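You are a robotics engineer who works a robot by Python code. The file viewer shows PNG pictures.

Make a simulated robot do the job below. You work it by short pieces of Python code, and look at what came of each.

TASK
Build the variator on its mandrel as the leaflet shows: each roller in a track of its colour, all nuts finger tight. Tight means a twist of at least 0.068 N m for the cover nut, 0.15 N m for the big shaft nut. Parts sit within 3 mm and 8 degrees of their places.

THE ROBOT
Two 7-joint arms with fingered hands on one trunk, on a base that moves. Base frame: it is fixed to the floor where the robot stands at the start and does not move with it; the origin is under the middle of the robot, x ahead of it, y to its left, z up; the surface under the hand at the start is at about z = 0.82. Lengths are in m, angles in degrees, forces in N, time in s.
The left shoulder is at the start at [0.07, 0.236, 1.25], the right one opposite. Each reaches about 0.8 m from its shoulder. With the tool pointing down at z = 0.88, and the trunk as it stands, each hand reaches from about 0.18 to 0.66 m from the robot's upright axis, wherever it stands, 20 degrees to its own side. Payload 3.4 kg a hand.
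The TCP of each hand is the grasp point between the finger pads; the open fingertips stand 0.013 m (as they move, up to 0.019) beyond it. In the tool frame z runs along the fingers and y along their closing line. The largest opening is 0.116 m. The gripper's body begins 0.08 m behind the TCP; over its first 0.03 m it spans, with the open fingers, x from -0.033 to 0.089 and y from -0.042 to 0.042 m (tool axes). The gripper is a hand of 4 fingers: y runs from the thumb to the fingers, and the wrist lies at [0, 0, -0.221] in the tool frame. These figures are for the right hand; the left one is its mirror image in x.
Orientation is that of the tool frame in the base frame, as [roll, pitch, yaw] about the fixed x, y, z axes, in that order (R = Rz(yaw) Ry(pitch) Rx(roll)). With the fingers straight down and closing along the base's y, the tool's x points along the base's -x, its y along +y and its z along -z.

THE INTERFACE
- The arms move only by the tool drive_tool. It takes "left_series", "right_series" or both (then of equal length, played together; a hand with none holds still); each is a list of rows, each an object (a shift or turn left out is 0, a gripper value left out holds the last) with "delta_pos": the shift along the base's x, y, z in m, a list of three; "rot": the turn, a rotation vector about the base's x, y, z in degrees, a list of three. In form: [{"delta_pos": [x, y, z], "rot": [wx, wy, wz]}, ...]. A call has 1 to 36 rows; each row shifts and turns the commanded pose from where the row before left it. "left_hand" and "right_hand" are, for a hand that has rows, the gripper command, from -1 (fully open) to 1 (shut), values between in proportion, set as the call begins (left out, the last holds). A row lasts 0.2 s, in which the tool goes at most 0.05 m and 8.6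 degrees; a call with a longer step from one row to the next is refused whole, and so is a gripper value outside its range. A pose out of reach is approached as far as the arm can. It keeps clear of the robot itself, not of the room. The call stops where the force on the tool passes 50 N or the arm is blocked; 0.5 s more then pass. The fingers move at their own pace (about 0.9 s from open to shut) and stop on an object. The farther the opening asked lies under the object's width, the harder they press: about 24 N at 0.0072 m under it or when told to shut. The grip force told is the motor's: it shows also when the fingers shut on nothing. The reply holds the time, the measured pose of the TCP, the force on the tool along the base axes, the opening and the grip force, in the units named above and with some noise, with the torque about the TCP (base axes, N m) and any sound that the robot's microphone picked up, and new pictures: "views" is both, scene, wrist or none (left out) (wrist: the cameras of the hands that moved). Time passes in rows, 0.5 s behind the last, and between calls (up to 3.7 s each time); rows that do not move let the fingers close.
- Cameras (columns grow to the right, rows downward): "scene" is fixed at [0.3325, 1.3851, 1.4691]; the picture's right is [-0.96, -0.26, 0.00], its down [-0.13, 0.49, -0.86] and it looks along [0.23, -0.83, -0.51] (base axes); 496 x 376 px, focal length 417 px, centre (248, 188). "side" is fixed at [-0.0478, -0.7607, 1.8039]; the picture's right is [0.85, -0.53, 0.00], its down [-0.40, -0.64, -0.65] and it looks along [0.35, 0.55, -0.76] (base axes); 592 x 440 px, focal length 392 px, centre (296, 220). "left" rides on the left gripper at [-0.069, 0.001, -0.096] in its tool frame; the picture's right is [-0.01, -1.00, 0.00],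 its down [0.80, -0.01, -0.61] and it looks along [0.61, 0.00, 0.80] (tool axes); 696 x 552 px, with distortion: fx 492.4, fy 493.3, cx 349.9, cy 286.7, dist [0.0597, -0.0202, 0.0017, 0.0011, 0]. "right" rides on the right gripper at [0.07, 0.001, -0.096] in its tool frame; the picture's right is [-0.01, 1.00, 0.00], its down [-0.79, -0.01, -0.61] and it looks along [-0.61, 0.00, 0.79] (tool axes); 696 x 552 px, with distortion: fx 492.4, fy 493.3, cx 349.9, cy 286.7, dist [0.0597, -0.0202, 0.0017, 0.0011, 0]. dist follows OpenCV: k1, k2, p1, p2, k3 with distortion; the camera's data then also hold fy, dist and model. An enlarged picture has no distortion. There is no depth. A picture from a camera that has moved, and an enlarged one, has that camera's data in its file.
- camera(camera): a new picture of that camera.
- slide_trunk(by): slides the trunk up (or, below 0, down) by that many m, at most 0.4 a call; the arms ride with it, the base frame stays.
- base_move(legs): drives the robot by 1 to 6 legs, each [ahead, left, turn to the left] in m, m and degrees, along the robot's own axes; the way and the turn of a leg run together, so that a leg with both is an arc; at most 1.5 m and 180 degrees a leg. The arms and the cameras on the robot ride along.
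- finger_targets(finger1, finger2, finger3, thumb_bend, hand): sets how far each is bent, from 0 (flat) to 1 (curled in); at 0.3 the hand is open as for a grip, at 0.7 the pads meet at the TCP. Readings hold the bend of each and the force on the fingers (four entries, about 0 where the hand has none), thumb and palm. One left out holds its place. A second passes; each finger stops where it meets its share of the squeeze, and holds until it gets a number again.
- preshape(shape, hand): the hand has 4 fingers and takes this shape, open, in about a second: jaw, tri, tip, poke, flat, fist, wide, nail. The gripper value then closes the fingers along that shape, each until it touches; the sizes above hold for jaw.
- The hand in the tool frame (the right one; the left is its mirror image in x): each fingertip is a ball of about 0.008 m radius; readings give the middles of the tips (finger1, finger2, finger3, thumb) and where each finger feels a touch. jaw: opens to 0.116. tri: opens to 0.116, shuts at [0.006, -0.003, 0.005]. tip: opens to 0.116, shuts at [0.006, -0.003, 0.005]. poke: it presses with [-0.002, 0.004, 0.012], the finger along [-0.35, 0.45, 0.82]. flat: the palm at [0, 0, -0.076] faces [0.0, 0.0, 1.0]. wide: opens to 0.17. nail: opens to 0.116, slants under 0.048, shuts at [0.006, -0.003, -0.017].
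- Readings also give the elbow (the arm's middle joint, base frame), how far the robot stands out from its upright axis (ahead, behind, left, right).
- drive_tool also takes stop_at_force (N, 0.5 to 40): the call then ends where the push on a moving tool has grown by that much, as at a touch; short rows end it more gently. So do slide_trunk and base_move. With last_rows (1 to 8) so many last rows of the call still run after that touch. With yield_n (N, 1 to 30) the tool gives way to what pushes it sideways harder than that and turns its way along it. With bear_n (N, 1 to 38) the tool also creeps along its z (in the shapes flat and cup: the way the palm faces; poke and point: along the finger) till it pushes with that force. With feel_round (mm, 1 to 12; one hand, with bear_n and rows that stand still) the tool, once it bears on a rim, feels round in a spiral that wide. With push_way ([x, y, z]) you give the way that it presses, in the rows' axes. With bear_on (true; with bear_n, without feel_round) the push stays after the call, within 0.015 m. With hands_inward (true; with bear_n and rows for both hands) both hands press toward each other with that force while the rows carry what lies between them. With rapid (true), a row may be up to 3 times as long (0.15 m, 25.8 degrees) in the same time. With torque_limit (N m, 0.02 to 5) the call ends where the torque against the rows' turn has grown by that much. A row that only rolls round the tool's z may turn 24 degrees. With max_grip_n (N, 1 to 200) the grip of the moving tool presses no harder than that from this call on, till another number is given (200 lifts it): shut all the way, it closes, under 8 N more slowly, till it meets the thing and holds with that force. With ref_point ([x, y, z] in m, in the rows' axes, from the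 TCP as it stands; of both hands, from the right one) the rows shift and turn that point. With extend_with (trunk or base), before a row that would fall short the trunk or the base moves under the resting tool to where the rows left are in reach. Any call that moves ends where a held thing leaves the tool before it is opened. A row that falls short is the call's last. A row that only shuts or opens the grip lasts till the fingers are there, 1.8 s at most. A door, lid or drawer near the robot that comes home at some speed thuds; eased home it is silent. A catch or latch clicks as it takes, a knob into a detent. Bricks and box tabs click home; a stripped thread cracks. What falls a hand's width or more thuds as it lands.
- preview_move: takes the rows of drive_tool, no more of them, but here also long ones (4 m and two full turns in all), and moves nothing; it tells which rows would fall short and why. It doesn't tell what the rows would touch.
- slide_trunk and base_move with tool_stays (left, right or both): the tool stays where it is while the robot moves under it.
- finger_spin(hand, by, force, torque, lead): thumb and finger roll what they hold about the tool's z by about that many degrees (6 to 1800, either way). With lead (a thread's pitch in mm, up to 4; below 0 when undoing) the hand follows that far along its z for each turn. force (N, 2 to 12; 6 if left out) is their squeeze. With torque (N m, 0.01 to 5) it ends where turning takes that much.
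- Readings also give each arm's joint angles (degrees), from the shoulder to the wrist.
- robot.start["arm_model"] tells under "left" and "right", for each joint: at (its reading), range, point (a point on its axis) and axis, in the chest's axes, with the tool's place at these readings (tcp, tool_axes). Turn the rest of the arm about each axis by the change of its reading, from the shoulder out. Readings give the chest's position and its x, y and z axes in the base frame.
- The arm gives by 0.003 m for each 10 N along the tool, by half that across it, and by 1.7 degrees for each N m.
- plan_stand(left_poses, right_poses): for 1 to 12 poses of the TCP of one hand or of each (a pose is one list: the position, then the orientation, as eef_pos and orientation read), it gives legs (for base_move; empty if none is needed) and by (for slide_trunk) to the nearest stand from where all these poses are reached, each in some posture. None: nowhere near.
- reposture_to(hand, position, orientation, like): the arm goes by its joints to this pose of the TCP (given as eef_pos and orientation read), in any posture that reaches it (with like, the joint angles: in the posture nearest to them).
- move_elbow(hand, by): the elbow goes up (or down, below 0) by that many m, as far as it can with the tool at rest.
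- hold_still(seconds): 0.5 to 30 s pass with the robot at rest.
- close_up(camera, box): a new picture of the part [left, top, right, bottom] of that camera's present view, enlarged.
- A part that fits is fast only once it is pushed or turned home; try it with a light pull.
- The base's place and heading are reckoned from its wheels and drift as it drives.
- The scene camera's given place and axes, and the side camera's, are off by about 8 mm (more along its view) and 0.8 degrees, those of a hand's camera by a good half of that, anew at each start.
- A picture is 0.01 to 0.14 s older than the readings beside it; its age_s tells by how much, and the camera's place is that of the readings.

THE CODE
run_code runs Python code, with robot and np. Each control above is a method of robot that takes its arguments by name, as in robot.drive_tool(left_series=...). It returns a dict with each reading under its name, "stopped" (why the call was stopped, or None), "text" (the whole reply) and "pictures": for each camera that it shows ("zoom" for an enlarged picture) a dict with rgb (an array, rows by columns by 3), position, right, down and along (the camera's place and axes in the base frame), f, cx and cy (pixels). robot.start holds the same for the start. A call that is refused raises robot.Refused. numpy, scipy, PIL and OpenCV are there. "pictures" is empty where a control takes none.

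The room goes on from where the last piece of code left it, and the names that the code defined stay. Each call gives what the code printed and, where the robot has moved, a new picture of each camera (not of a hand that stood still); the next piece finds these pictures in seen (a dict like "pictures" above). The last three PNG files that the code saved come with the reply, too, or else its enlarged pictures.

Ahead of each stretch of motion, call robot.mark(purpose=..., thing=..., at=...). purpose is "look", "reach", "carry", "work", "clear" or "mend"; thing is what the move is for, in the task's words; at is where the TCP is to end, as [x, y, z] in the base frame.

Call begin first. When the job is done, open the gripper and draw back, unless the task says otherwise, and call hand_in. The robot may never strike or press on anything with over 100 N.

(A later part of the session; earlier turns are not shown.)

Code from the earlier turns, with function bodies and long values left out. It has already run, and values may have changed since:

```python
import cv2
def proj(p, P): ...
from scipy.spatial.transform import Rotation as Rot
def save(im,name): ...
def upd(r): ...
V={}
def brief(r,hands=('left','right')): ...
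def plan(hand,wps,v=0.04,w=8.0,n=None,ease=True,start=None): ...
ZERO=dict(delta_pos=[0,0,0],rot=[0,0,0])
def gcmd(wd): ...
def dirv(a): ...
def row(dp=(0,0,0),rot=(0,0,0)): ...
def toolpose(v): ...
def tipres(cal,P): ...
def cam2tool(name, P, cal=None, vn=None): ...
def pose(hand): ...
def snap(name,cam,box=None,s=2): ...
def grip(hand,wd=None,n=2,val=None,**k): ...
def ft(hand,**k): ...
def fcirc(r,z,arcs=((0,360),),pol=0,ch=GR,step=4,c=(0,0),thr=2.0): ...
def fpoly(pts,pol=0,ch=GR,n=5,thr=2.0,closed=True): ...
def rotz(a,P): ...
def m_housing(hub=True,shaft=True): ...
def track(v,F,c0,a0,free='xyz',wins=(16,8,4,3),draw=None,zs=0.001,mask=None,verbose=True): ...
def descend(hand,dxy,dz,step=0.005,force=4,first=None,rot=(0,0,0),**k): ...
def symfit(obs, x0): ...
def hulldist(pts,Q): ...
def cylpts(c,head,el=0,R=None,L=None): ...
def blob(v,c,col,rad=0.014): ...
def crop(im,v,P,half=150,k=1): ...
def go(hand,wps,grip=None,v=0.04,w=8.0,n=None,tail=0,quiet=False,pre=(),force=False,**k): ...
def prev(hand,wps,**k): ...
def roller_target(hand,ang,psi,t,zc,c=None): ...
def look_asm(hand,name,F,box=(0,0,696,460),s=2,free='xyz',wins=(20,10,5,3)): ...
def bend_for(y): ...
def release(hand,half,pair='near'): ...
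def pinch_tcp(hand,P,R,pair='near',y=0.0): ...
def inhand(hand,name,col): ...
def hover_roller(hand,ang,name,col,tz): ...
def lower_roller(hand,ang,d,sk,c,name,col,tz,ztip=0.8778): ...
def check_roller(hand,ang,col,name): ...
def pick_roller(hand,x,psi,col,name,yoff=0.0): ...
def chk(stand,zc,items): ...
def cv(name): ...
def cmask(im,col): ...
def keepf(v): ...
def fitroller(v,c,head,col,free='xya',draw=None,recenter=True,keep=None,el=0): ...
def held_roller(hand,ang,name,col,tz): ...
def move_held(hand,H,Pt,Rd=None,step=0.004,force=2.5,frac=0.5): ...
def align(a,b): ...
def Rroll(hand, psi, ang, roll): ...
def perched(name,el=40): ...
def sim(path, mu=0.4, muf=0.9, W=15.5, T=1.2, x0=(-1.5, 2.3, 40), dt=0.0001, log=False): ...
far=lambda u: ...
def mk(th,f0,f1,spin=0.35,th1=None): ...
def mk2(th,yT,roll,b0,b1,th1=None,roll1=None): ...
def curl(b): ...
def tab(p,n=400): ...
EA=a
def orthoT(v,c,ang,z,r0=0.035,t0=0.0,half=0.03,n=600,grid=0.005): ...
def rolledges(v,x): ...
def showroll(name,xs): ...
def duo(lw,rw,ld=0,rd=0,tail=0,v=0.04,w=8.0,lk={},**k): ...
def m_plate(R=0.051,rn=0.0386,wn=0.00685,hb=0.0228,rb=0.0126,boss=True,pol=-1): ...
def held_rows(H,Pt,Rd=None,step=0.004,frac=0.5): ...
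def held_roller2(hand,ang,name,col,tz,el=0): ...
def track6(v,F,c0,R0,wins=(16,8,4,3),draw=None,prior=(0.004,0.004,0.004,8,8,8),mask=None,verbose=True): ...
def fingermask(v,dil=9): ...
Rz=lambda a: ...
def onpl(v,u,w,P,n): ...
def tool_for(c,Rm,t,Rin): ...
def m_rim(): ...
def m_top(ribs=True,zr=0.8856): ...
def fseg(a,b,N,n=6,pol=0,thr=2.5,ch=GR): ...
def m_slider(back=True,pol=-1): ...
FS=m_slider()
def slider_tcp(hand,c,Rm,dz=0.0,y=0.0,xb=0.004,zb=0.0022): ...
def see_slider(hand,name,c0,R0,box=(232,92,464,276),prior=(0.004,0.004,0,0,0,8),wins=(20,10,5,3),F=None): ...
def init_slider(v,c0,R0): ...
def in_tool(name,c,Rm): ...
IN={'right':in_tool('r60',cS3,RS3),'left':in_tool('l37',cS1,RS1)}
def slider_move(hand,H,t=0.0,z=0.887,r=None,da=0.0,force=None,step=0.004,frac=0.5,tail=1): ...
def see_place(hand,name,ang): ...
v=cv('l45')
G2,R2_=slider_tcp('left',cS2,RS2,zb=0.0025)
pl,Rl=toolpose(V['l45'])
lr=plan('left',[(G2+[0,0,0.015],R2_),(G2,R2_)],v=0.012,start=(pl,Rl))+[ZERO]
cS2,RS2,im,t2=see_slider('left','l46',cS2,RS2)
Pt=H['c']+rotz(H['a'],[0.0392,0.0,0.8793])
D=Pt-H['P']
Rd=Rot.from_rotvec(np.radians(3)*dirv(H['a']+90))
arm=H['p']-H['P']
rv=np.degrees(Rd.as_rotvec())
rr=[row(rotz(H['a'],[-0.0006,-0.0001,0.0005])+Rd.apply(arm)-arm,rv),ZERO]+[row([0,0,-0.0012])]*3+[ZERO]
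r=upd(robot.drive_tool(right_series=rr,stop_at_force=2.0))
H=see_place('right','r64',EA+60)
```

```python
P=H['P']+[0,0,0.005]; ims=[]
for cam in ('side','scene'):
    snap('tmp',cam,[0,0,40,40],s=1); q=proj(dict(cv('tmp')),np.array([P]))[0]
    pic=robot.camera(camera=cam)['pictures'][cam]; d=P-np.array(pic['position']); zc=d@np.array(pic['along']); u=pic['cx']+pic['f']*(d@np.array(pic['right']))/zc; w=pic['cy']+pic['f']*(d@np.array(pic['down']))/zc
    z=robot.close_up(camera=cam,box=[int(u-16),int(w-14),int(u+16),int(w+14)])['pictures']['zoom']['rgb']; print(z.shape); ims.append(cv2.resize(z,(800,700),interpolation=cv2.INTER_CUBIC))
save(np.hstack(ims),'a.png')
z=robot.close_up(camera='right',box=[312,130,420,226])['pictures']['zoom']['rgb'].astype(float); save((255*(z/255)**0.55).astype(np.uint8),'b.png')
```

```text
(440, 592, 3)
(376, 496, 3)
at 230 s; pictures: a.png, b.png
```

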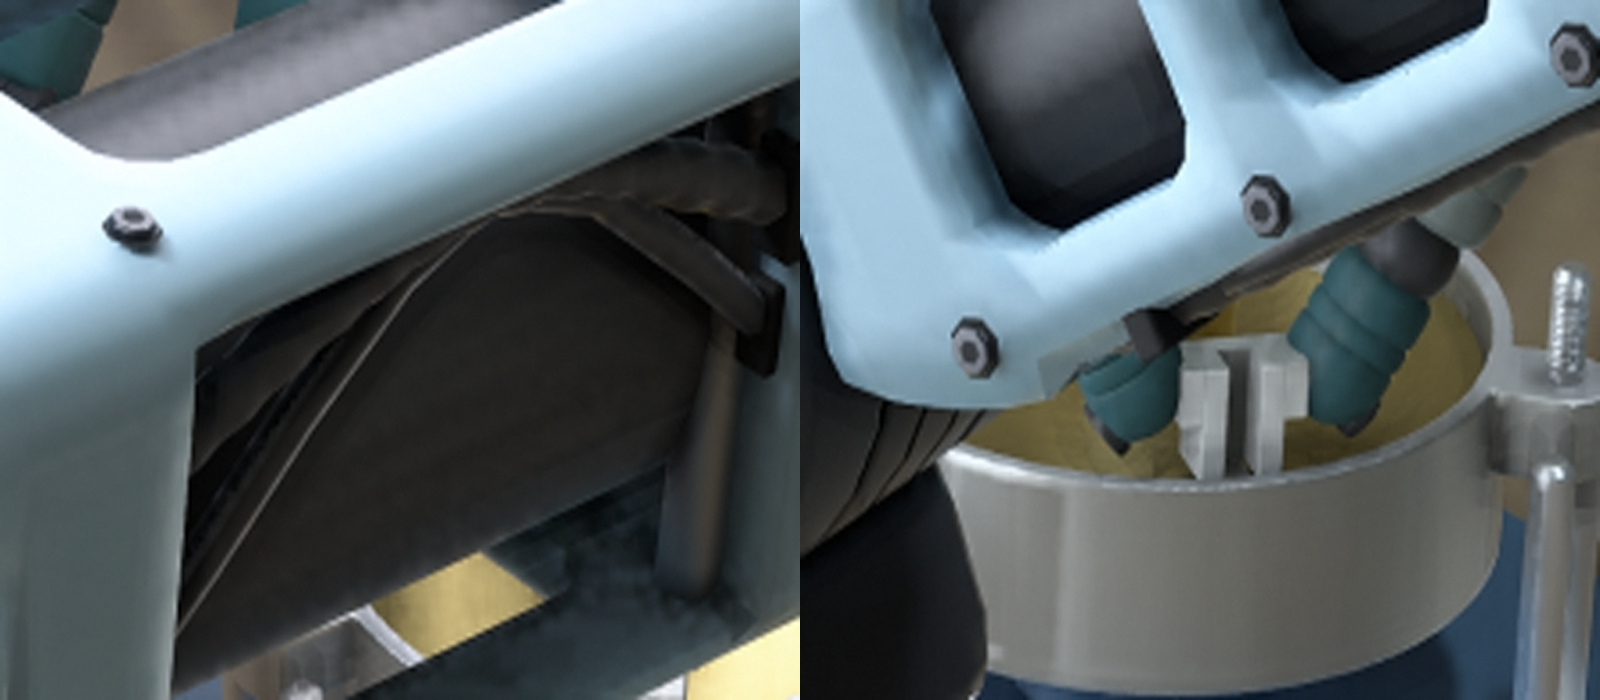

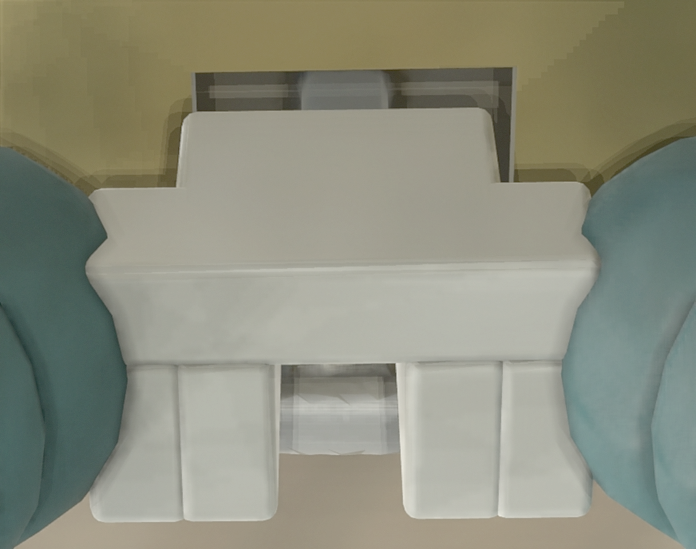

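```python
r=upd(robot.drive_tool(right_series=[row(rotz(H['a'],[0.0004,0.0006,0.0005])),ZERO])); brief(r,('right',))
H=see_place('right','r65',EA+60); print('camera',rotz(-H['a'],cv('r65z')['position']-H['c']))
```

```text
right [0.4585, 0.1543, 0.9028] [-179.0, 2.3, -66.6] psi 113.4 F [-0.9, 0.1, -0.4] M [-0.01, -0.01, 0.01] w 0.016 gf 6.4 q [76.3, -13.3, -99.5, 74.7, -101.0, 78.1, 56.4]
  > right_touch: [[0.0195, 0.0102, 0.0046], -, -, [0.0181, -0.0105, 0.005]]
  > right joints allow a turn about the tool's z of: [120.0, -220.0]
track [  0.4833   0.1004   0.8803 114.1905] inl 34/39 med 0.47
track6 [0.4679 0.1351 0.8854] ang 114.6 lean(x,y) 2.4 -2.9 inl 47/54 med 0.38
slider foot in notch frame [ 0.038  -0.0003  0.8858] tips [[0.0431, 0.0158, 0.8969], [0.0435, -0.0159, 0.8969]]
camera [-0.0123  0.0001  0.9971]
at 230 s; pictures: scene, side, a.png, b.png
```

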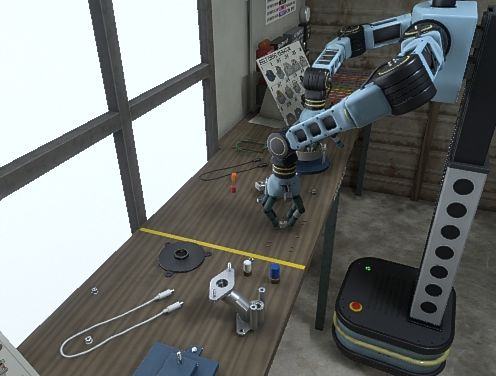

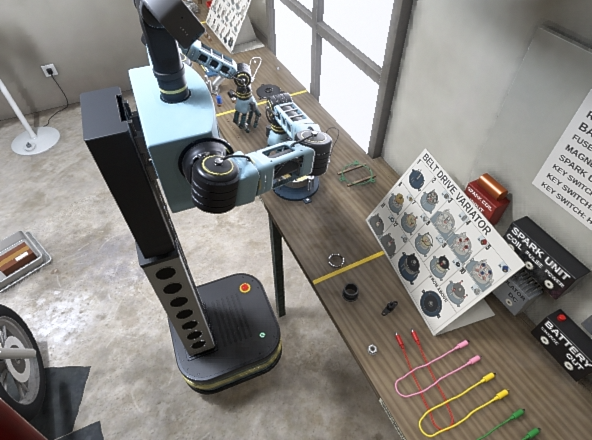

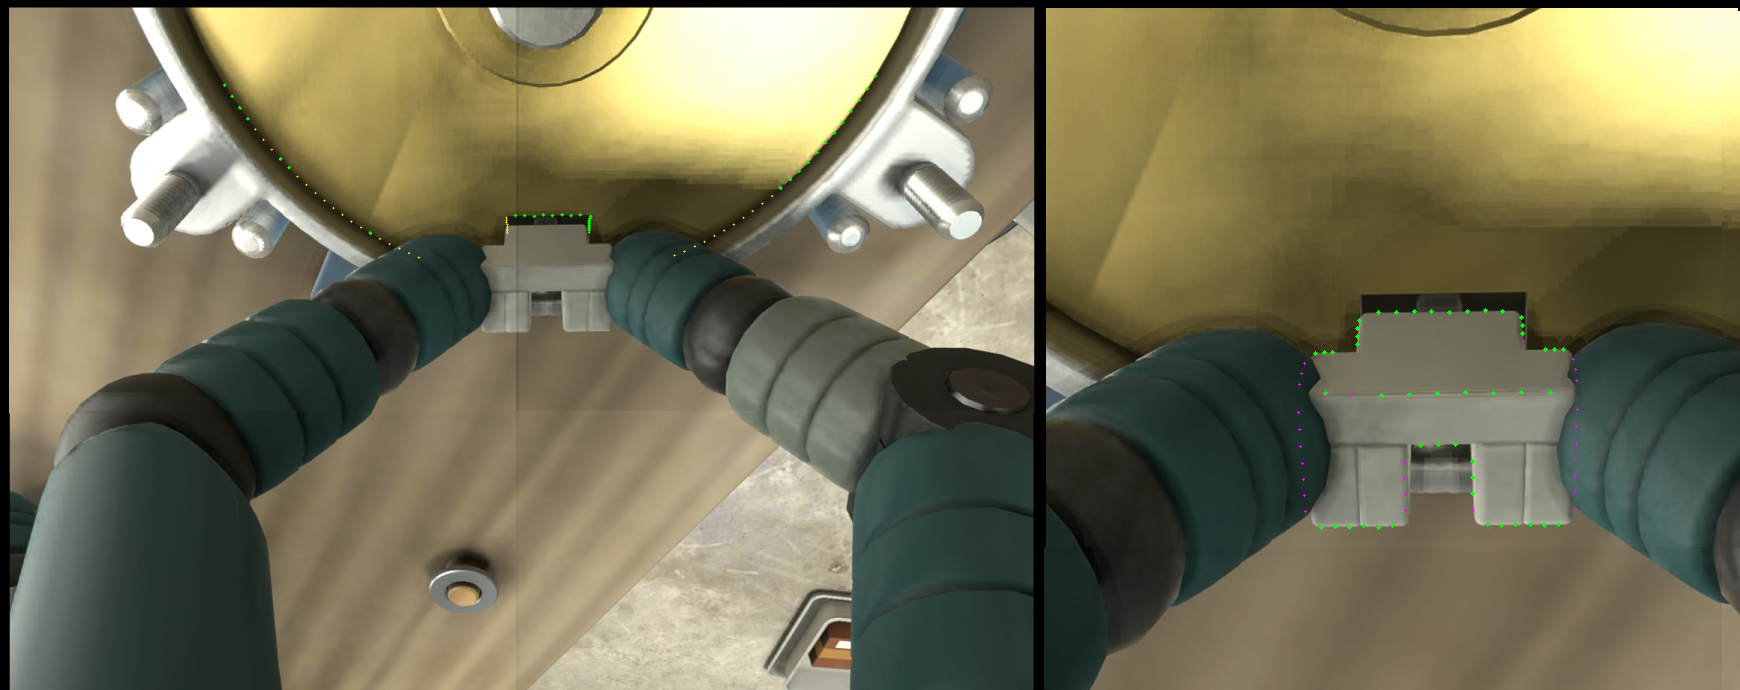

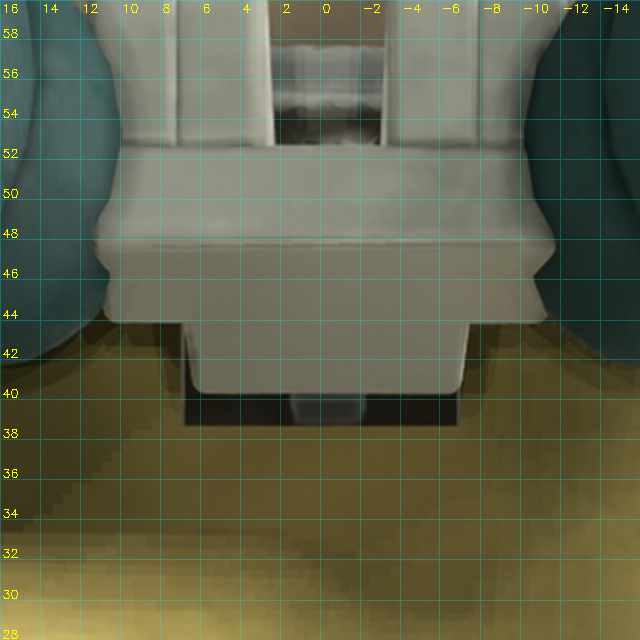

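```python
rr=[row(rotz(H['a'],[0.0005,0.0002,-0.001])),row([0,0,-0.001]),row([0,0,-0.0012]),ZERO]
r=upd(robot.drive_tool(right_series=rr,stop_at_force=2.5)); brief(r,('right',)); print(r['right_finger forces'],r['right_fingertips'])
H=see_place('right','r66',EA+60)
```

```text
STOPPED: stopped in row 4 (right hand): the held thing left the tool; the commanded pose is now the measured one
right [0.4589, 0.154, 0.8987] [-179.1, 2.2, -66.6] psi 113.4 F [2.1, -0.9, 1.0] M [-0.06, 0.01, 0.04] w 0.0167 gf 5.1 q [76.0, -13.7, -99.8, 74.2, -101.2, 77.8, 56.2]
  > right_touch: [[0.017, 0.0146, 0.007], -, -, [0.0173, -0.0087, 0.0053]]
  > right joints allow a turn about the tool's z of: [120.0, -220.0]
  > stopped in row 4 (right hand): the held thing left the tool; the commanded pose is now the measured one
[6.4, 0.1, 0.0, 0.0, 4.7, 0.1] [[0.0189, 0.0165, 0.0049], [-0.0191, 0.092, -0.0117], [-0.0187, -0.0921, -0.0115], [0.0181, -0.0147, 0.0046]]
track [  0.4838   0.0996   0.8801 114.1162] inl 49/60 med 0.33
track6 [0.4678 0.1358 0.8814] ang 117.2 lean(x,y) 1.9 -3.5 inl 38/41 med 0.41
slider foot in notch frame [ 0.0395 -0.0003  0.882 ] tips [[0.0439, 0.0167, 0.8935], [0.0442, -0.0145, 0.8944]]
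at 232 s; pictures: scene, right, side, a.png, b.png
```

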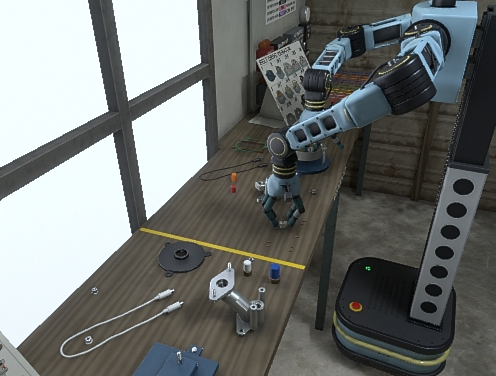

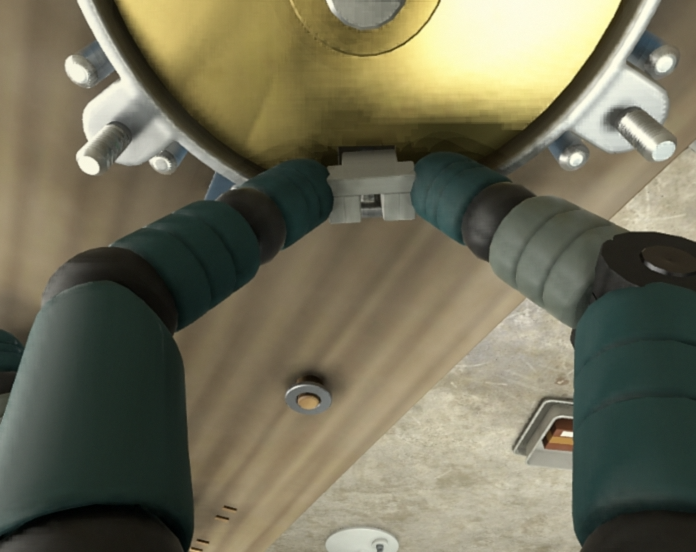

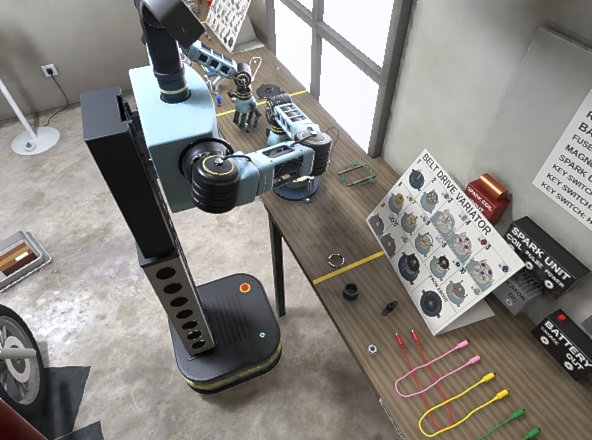

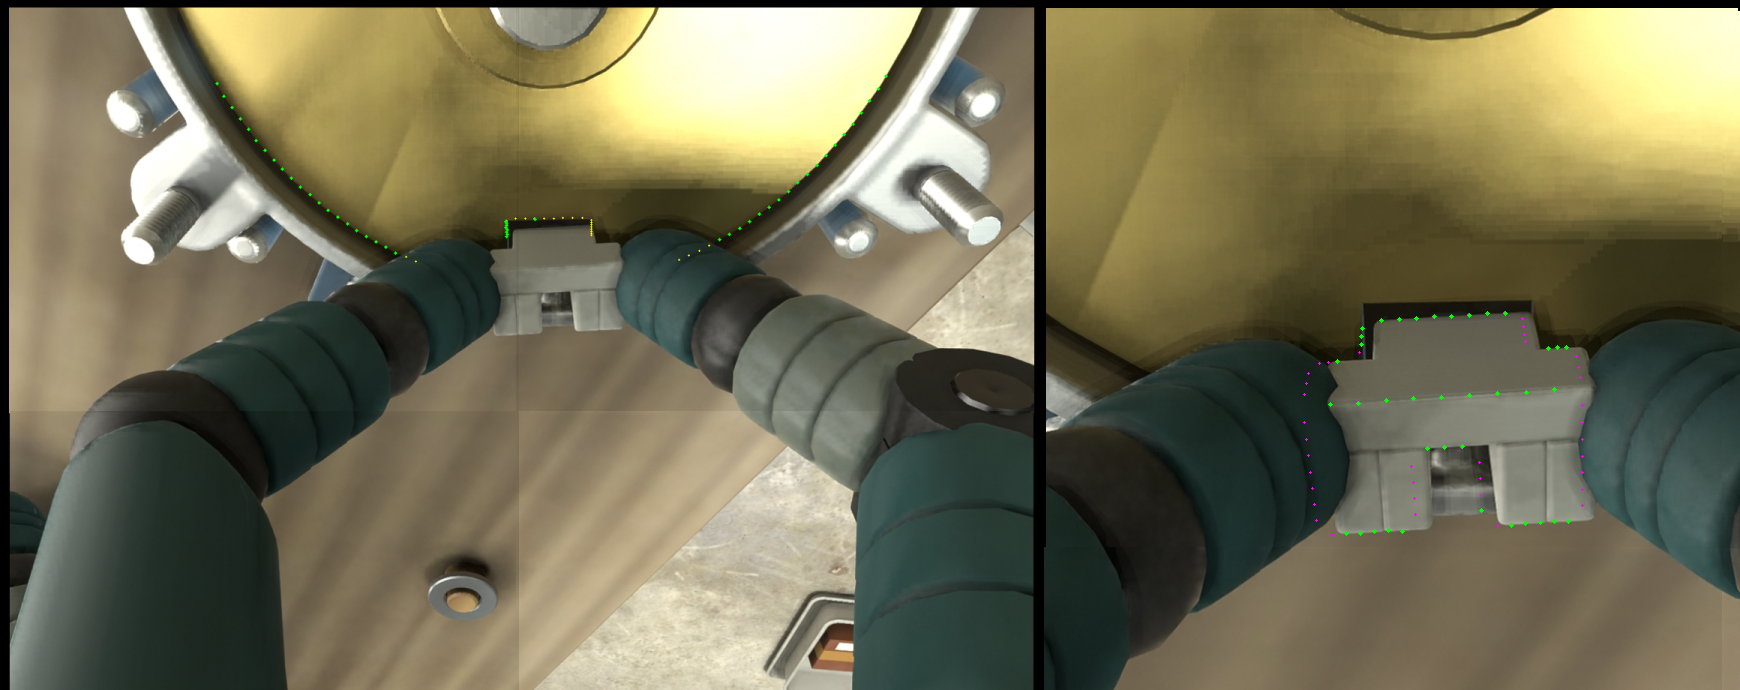

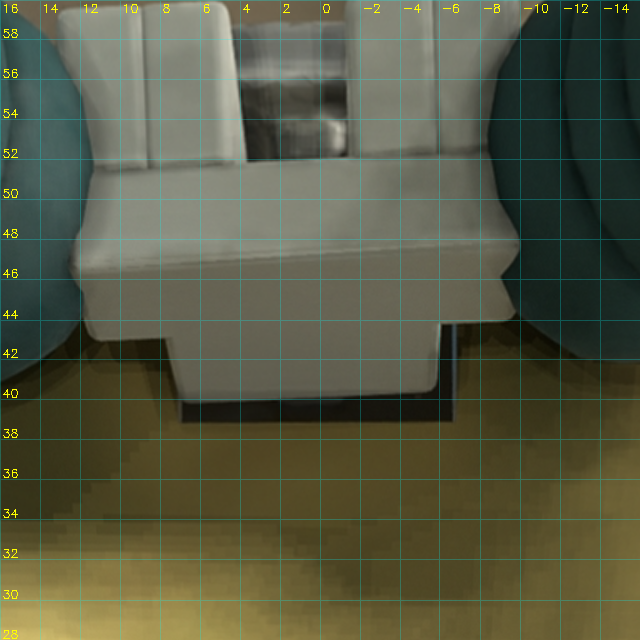

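```python
z=robot.close_up(camera='right',box=[316,130,424,226])['pictures']['zoom']['rgb'].astype(float); save((255*(z/255)**0.55).astype(np.uint8),'b.png')
P=H['P']+[0,0,0.005]; cam='scene'
pic=robot.camera(camera=cam)['pictures'][cam]; d=P-np.array(pic['position']); zc=d@np.array(pic['along']); u=pic['cx']+pic['f']*(d@np.array(pic['right']))/zc; w=pic['cy']+pic['f']*(d@np.array(pic['down']))/zc
z=robot.close_up(camera=cam,box=[int(u-6),int(w-10),int(u+20),int(w+10)])['pictures']['zoom']['rgb']; save(cv2.resize(z,None,fx=2,fy=2,interpolation=cv2.INTER_CUBIC),'a.png')
```

```text
at 232 s; pictures: b.png, a.png
```

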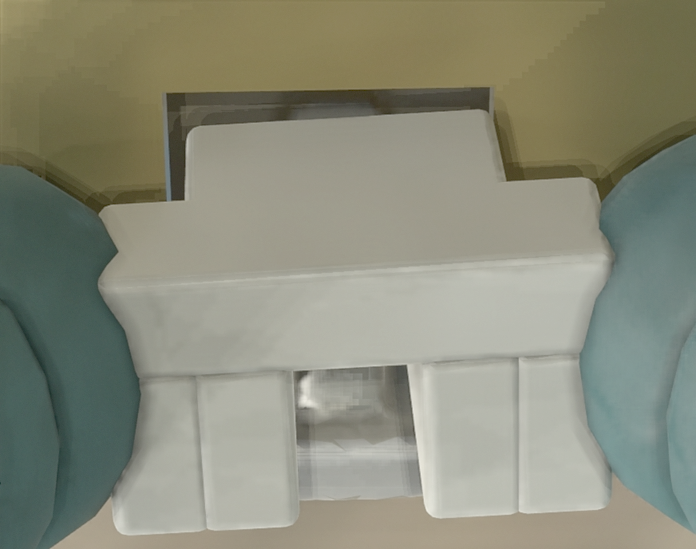

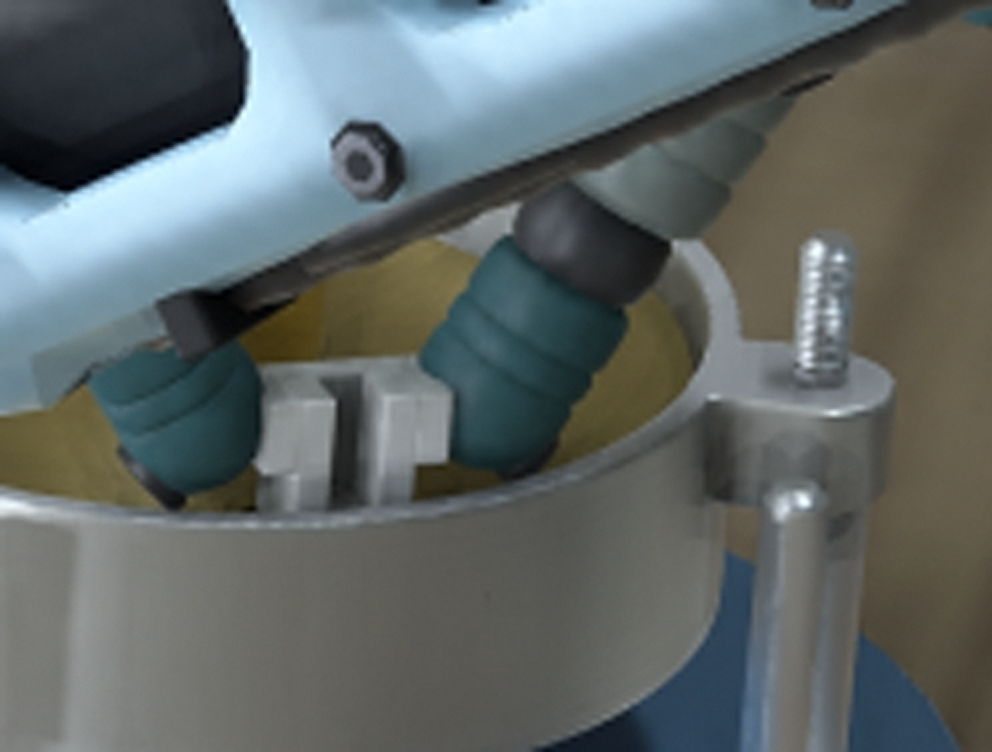

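```python
Rd=Rz(-2.0); arm=H['p']-H['P']
rr=[row(rotz(H['a'],[-0.0005,-0.0007,0.0002])+Rd.apply(arm)-arm,(0,0,-2.0)),ZERO]
r=upd(robot.drive_tool(right_series=rr)); brief(r,('right',)); print(r['right_finger forces'],r['right_fingertips'])
IN['right']=(IN['right'][0]+[0,0.001,0],IN['right'][1])
H=see_place('right','r67',EA+60)
```

```text
right [0.4586, 0.1537, 0.9] [-179.2, 2.2, -68.8] psi 111.2 F [-1.1, -1.4, 0.6] M [0.02, 0.0, 0.0] w 0.0166 gf 5.7 q [75.9, -13.7, -99.6, 73.8, -101.2, 78.0, 58.0]
  > right_touch: [[0.0185, 0.0089, 0.0049], -, -, [0.02, -0.0111, 0.0053]]
  > right joints allow a turn about the tool's z of: [120.0, -230.0]
[5.8, 0.1, 0.0, 0.0, 4.7, 0.0] [[0.0194, 0.0137, 0.0046], [-0.0191, 0.092, -0.0117], [-0.0187, -0.0921, -0.0115], [0.0203, -0.0165, 0.0054]]
track [  0.4835   0.0997   0.8803 114.4452] inl 43/49 med 0.28
track6 [0.4671 0.1347 0.882 ] ang 109.5 lean(x,y) 2.5 -4.4 inl 25/30 med 0.58
slider foot in notch frame [0.0387 0.0004 0.8823] tips [[0.0435, 0.0137, 0.8944], [0.041, -0.0164, 0.894]]
at 233 s; pictures: scene, side, a.png, b.png
```

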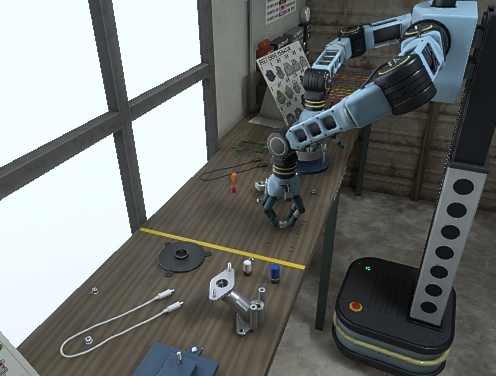

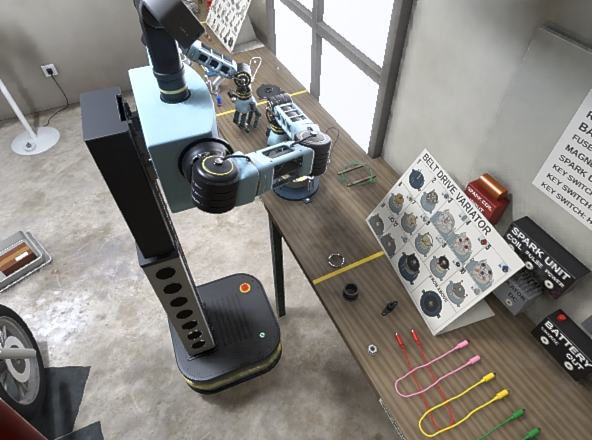

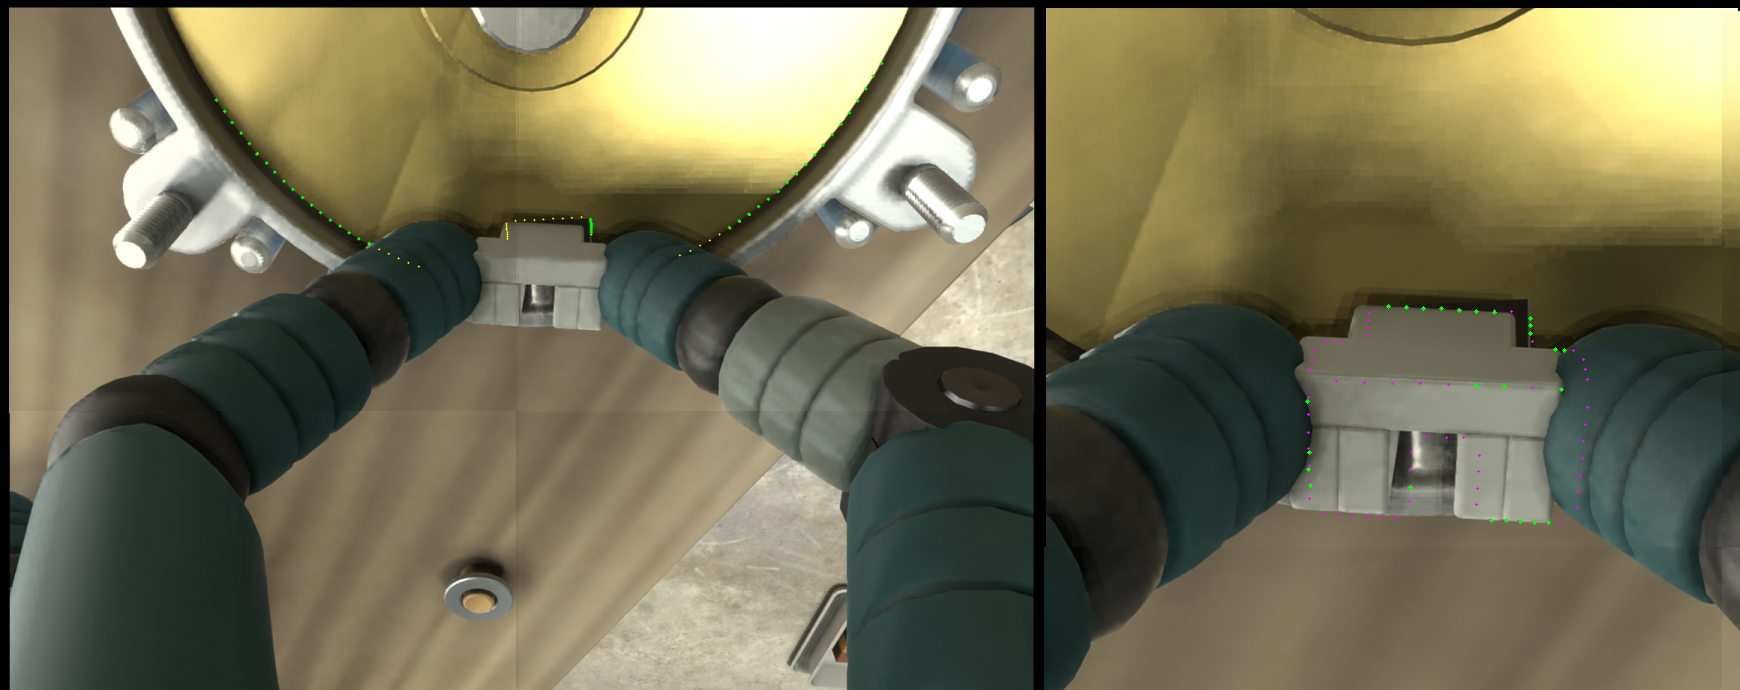

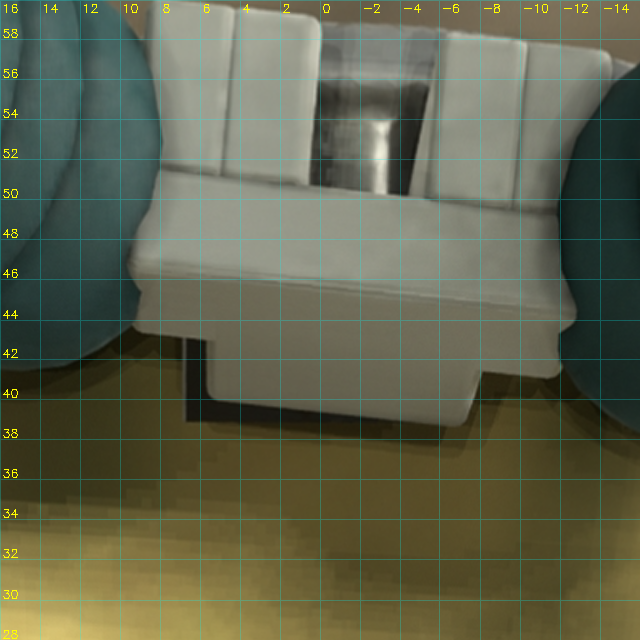

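```python
r=upd(robot.hold_still(seconds=0.5)); print(r['right_finger forces'],r['right_fingertips'],rotz(-H['a'],r['right_mean force']),r['right_touch'])
def refit(hand,name,H):
    v=cv(name); p,R=toolpose(V[name]); best=None
    for dy in (-0.0015,0,0.0015):
        for da in (-4,0,4):
            im=v['rgb'].copy(); import io,contextlib; s=io.StringIO()
            with contextlib.redirect_stdout(s): cs,Rs=track6(v,FS,p+R.apply(IN[hand][0]+[0,dy,0]),Rz(da)*R*IN[hand][1],prior=(0.003,0.003,0.0005,6,6,6),wins=(14,7,3),draw=im,mask=fingermask(v,5))
            n=int(s.getvalue().split('inl ')[1].split('/')[0])
            if best is None or n>best[0]: best=(n,cs,Rs,im,s.getvalue())
    n,cs,Rs,im,txt=best; IN[hand]=in_tool(name,cs,Rs); H.update(P=cs,Rm=Rs); zz=rotz(-H['a'],Rs.apply([0,0,1.])); xx=rotz(-H['a'],Rs.apply([1.,0,0]))
    print(txt.strip(),'| foot',rotz(-H['a'],cs-H['c']).round(4),'lean r,t',np.degrees(zz[:2]).round(1),'yaw %.1f'%np.degrees(np.arctan2(xx[1],xx[0]))); save(im,'c.png')
H=see_place('right','r68',EA+60); refit('right','r68z',H)
```

```text
[6.0, 0.0, 0.1, 0.0, 4.6, 0.1] [[0.0184, 0.0154, 0.0049], [-0.0191, 0.092, -0.0117], [-0.0187, -0.0921, -0.0115], [0.0203, -0.0165, 0.0054]] [-0.1647  1.426   0.18  ] [[0.0197, 0.009, 0.0052], None, None, [0.02, -0.0109, 0.005]]
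track [  0.4834   0.0998   0.8801 114.4373] inl 46/47 med 0.27
track6 [0.4672 0.1346 0.8823] ang 108.8 lean(x,y) 3.5 -5.9 inl 40/45 med 0.52
slider foot in notch frame [0.0384 0.0004 0.8829] tips [[0.0444, 0.0152, 0.8944], [0.0407, -0.0165, 0.8943]]
track6 [0.4682 0.1349 0.8823] ang 109.3 lean(x,y) 4.7 -5.5 inl 53/54 med 0.34 | foot [ 0.0383 -0.0007  0.8829] lean r,t [-6.9 -2. ] yaw -5.1
at 234 s; pictures: scene, side, a.png, b.png, c.png
```

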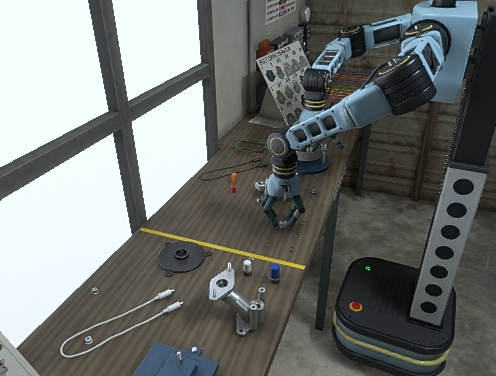

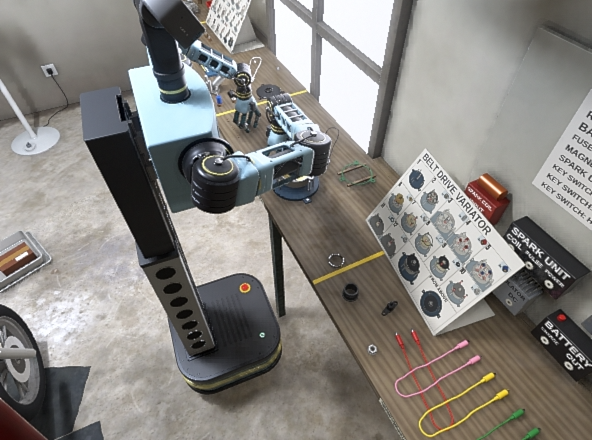

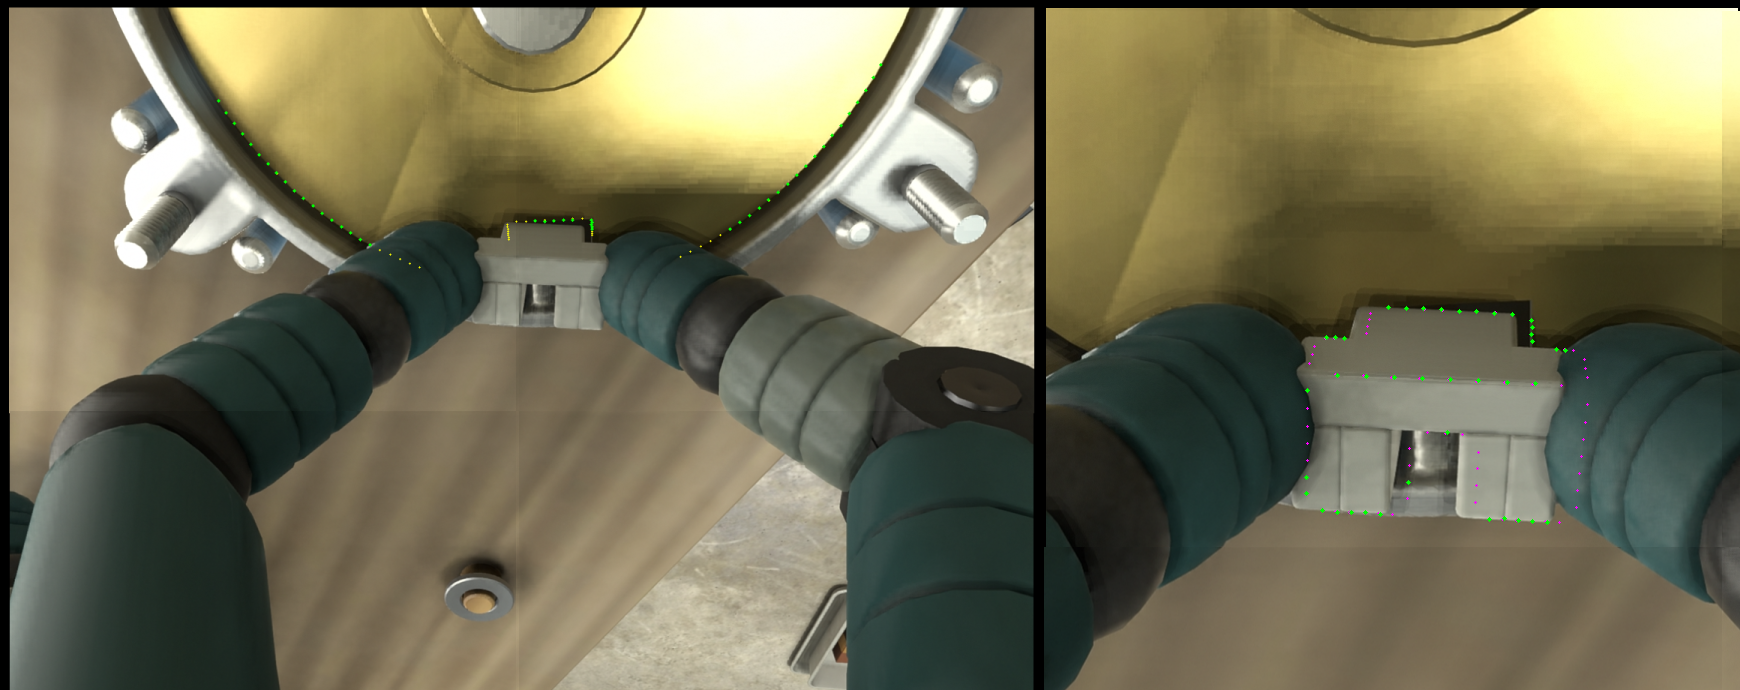

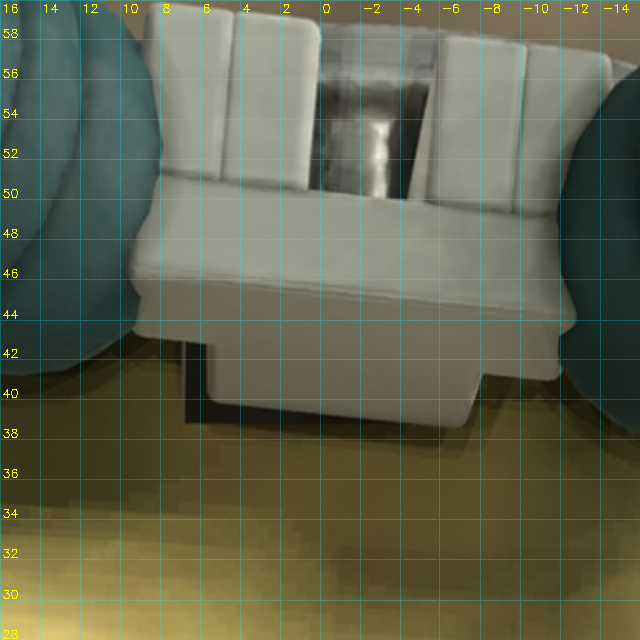

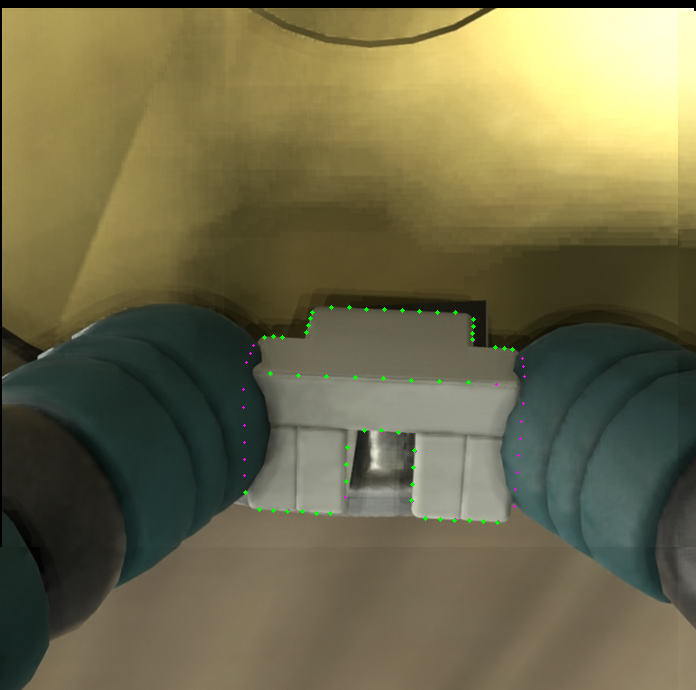

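```python
Rd=Rz(3.5); arm=H['p']-H['P']
rr=[row(rotz(H['a'],[0.0006,0.0013,0.0])+Rd.apply(arm)-arm,(0,0,3.5)),ZERO,ZERO,ZERO]
r=upd(robot.drive_tool(right_series=rr)); brief(r,('right',)); print(r['right_finger forces'],r['right_fingertips'],rotz(-H['a'],r['right_mean force']))
H=see_place('right','r69',EA+60); refit('right','r69z',H)
```

```text
right [0.4567, 0.1533, 0.9005] [-179.2, 2.2, -65.4] psi 114.6 F [0.4, 0.1, 0.3] M [-0.02, -0.04, 0.0] w 0.0166 gf 5.1 q [76.2, -13.3, -99.7, 74.7, -100.9, 78.0, 55.1]
  > right_touch: [[0.0199, 0.0077, 0.0045], -, -, [0.02, -0.0119, 0.005]]
  > right joints allow a turn about the tool's z of: [120.0, -220.0]
[5.1, 0.1, 0.0, 0.1, 6.0, 0.0] [[0.0193, 0.0146, 0.0046], [-0.0191, 0.092, -0.0117], [-0.0187, -0.0921, -0.0115], [0.0203, -0.0165, 0.0054]] [ 0.1589 -0.1821  0.23  ]
track [  0.4833   0.1      0.8802 114.2951] inl 42/43 med 0.23
track6 [0.4681 0.1343 0.8825] ang 111.9 lean(x,y) 2.6 -1.7 inl 48/53 med 0.27
slider foot in notch frame [ 0.0375 -0.0002  0.883 ] tips [[0.0427, 0.0161, 0.8948], [0.0419, -0.015, 0.8943]]
track6 [0.4681 0.1343 0.8825] ang 112.0 lean(x,y) 3.0 -1.5 inl 50/52 med 0.25 | foot [ 0.0375 -0.0002  0.883 ] lean r,t [-2.6 -2.1] yaw -2.3
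at 235 s; pictures: scene, right, side, a.png, b.png, c.png
```

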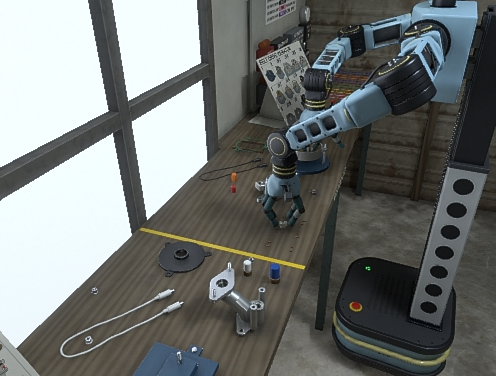

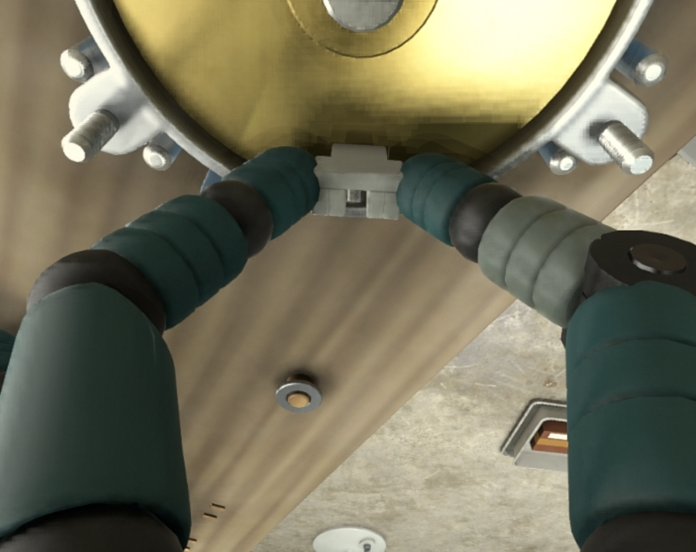

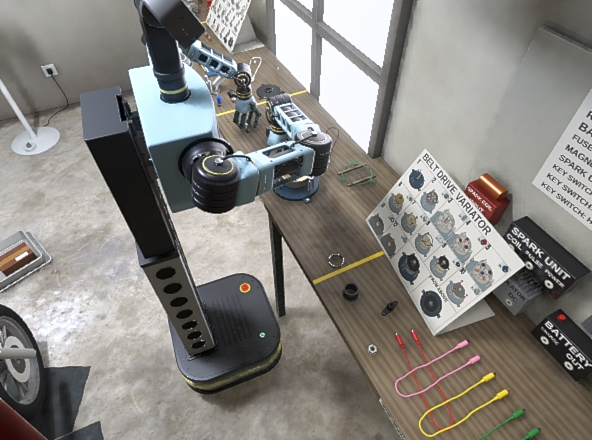

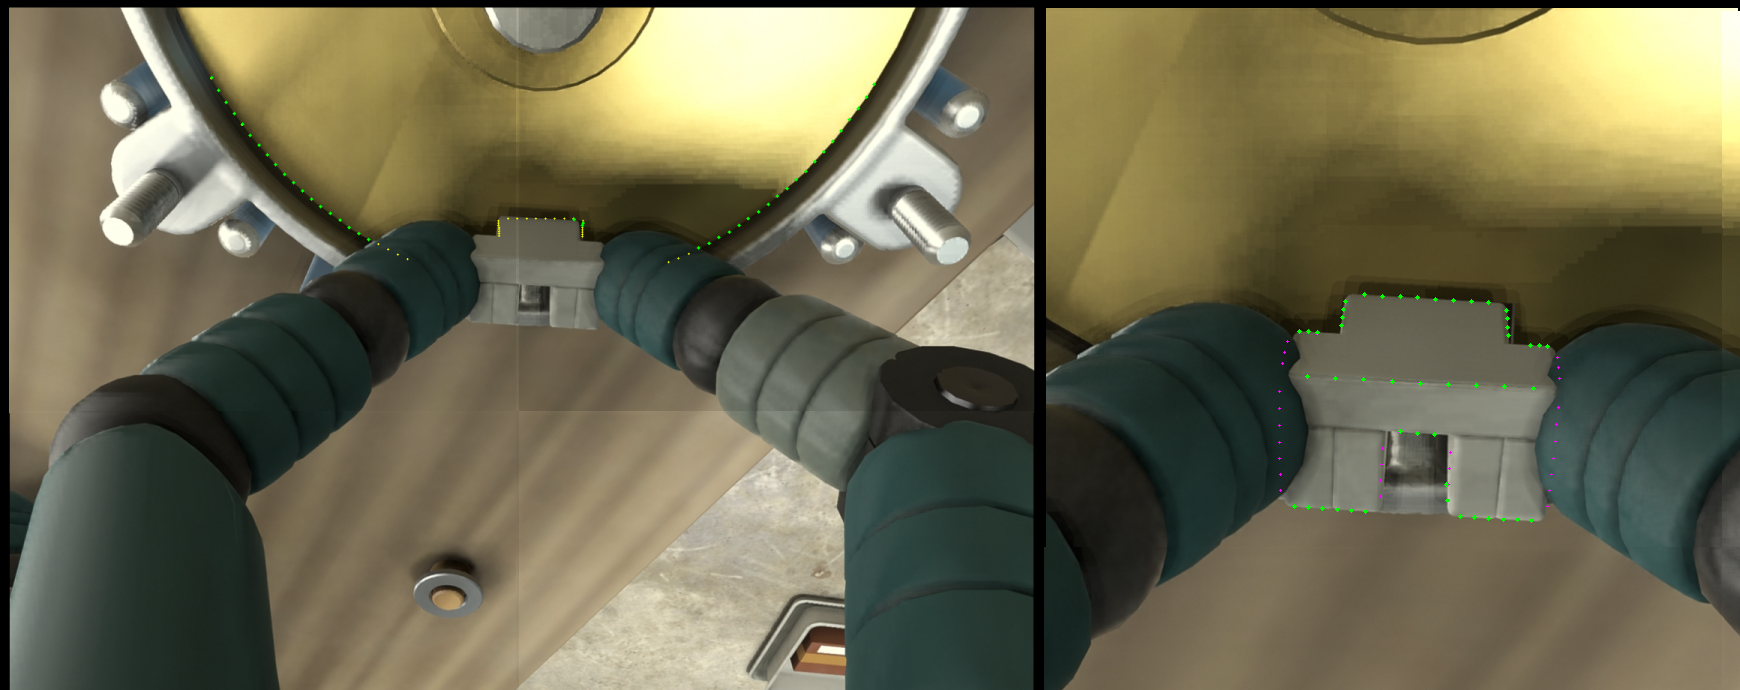

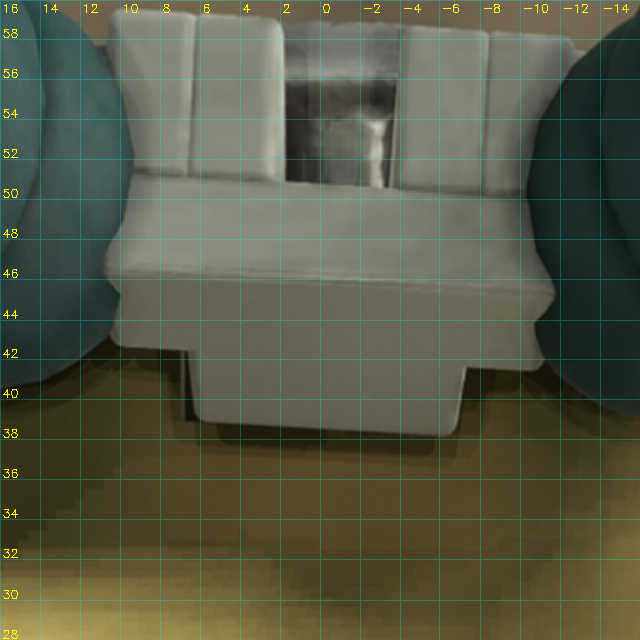

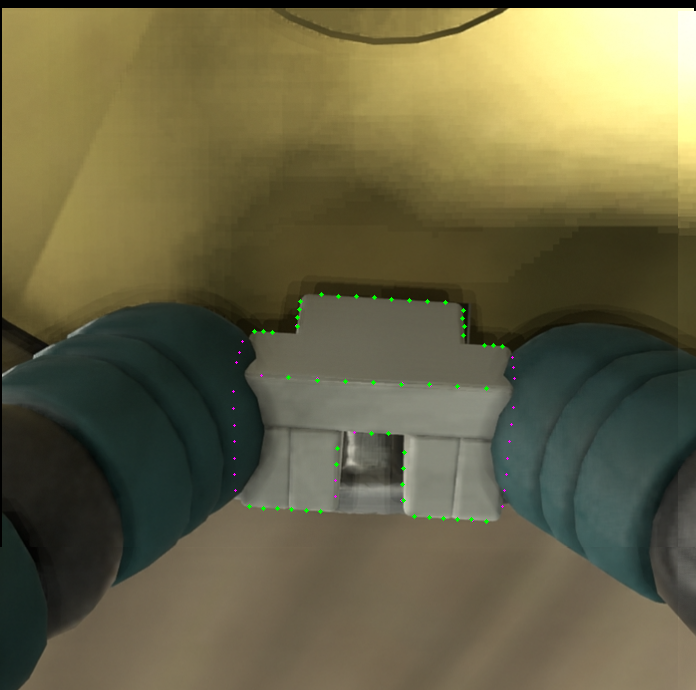

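```python
Rd=Rz(2.0); arm=H['p']-H['P']
rr=[row(rotz(H['a'],[0.0016,0.0001,-0.0006])+Rd.apply(arm)-arm,(0,0,2.0)),ZERO,ZERO]
r=upd(robot.drive_tool(right_series=rr)); brief(r,('right',)); print(r['right_finger forces'],r['right_fingertips'],rotz(-H['a'],r['right_mean force']))
H=see_place('right','r70',EA+60); refit('right','r70z',H)
```

```text
right [0.4556, 0.154, 0.899] [-179.4, 2.2, -63.4] psi 116.6 F [1.0, 0.1, -0.2] M [-0.06, -0.02, 0.0] w 0.0166 gf 5.9 q [76.0, -13.8, -100.0, 74.2, -100.8, 77.9, 53.1]
  > right_touch: [[0.0189, 0.0079, 0.0049], -, -, [0.0201, -0.012, 0.0054]]
  > right joints allow a turn about the tool's z of: [120.0, -220.0]
[5.4, 0.1, 0.0, 0.0, 5.9, 0.0] [[0.0193, 0.0146, 0.0046], [-0.0191, 0.092, -0.0117], [-0.0187, -0.0921, -0.0115], [0.0203, -0.0165, 0.0054]] [-0.3201 -0.3931 -0.03  ]
track [  0.4831   0.0991   0.8805 114.4027] inl 50/50 med 0.30
track6 [0.4678 0.1344 0.8819] ang 113.6 lean(x,y) 1.2 1.3 inl 49/51 med 0.33
slider foot in notch frame [ 0.0385 -0.0006  0.8821] tips [[0.0437, 0.0158, 0.8938], [0.044, -0.0153, 0.8933]]
track6 [0.4678 0.1343 0.882 ] ang 113.0 lean(x,y) 0.4 0.9 inl 50/53 med 0.30 | foot [ 0.0384 -0.0007  0.8822] lean r,t [ 0.6 -0.7] yaw -1.4
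at 235 s; pictures: scene, side, a.png, b.png, c.png
```

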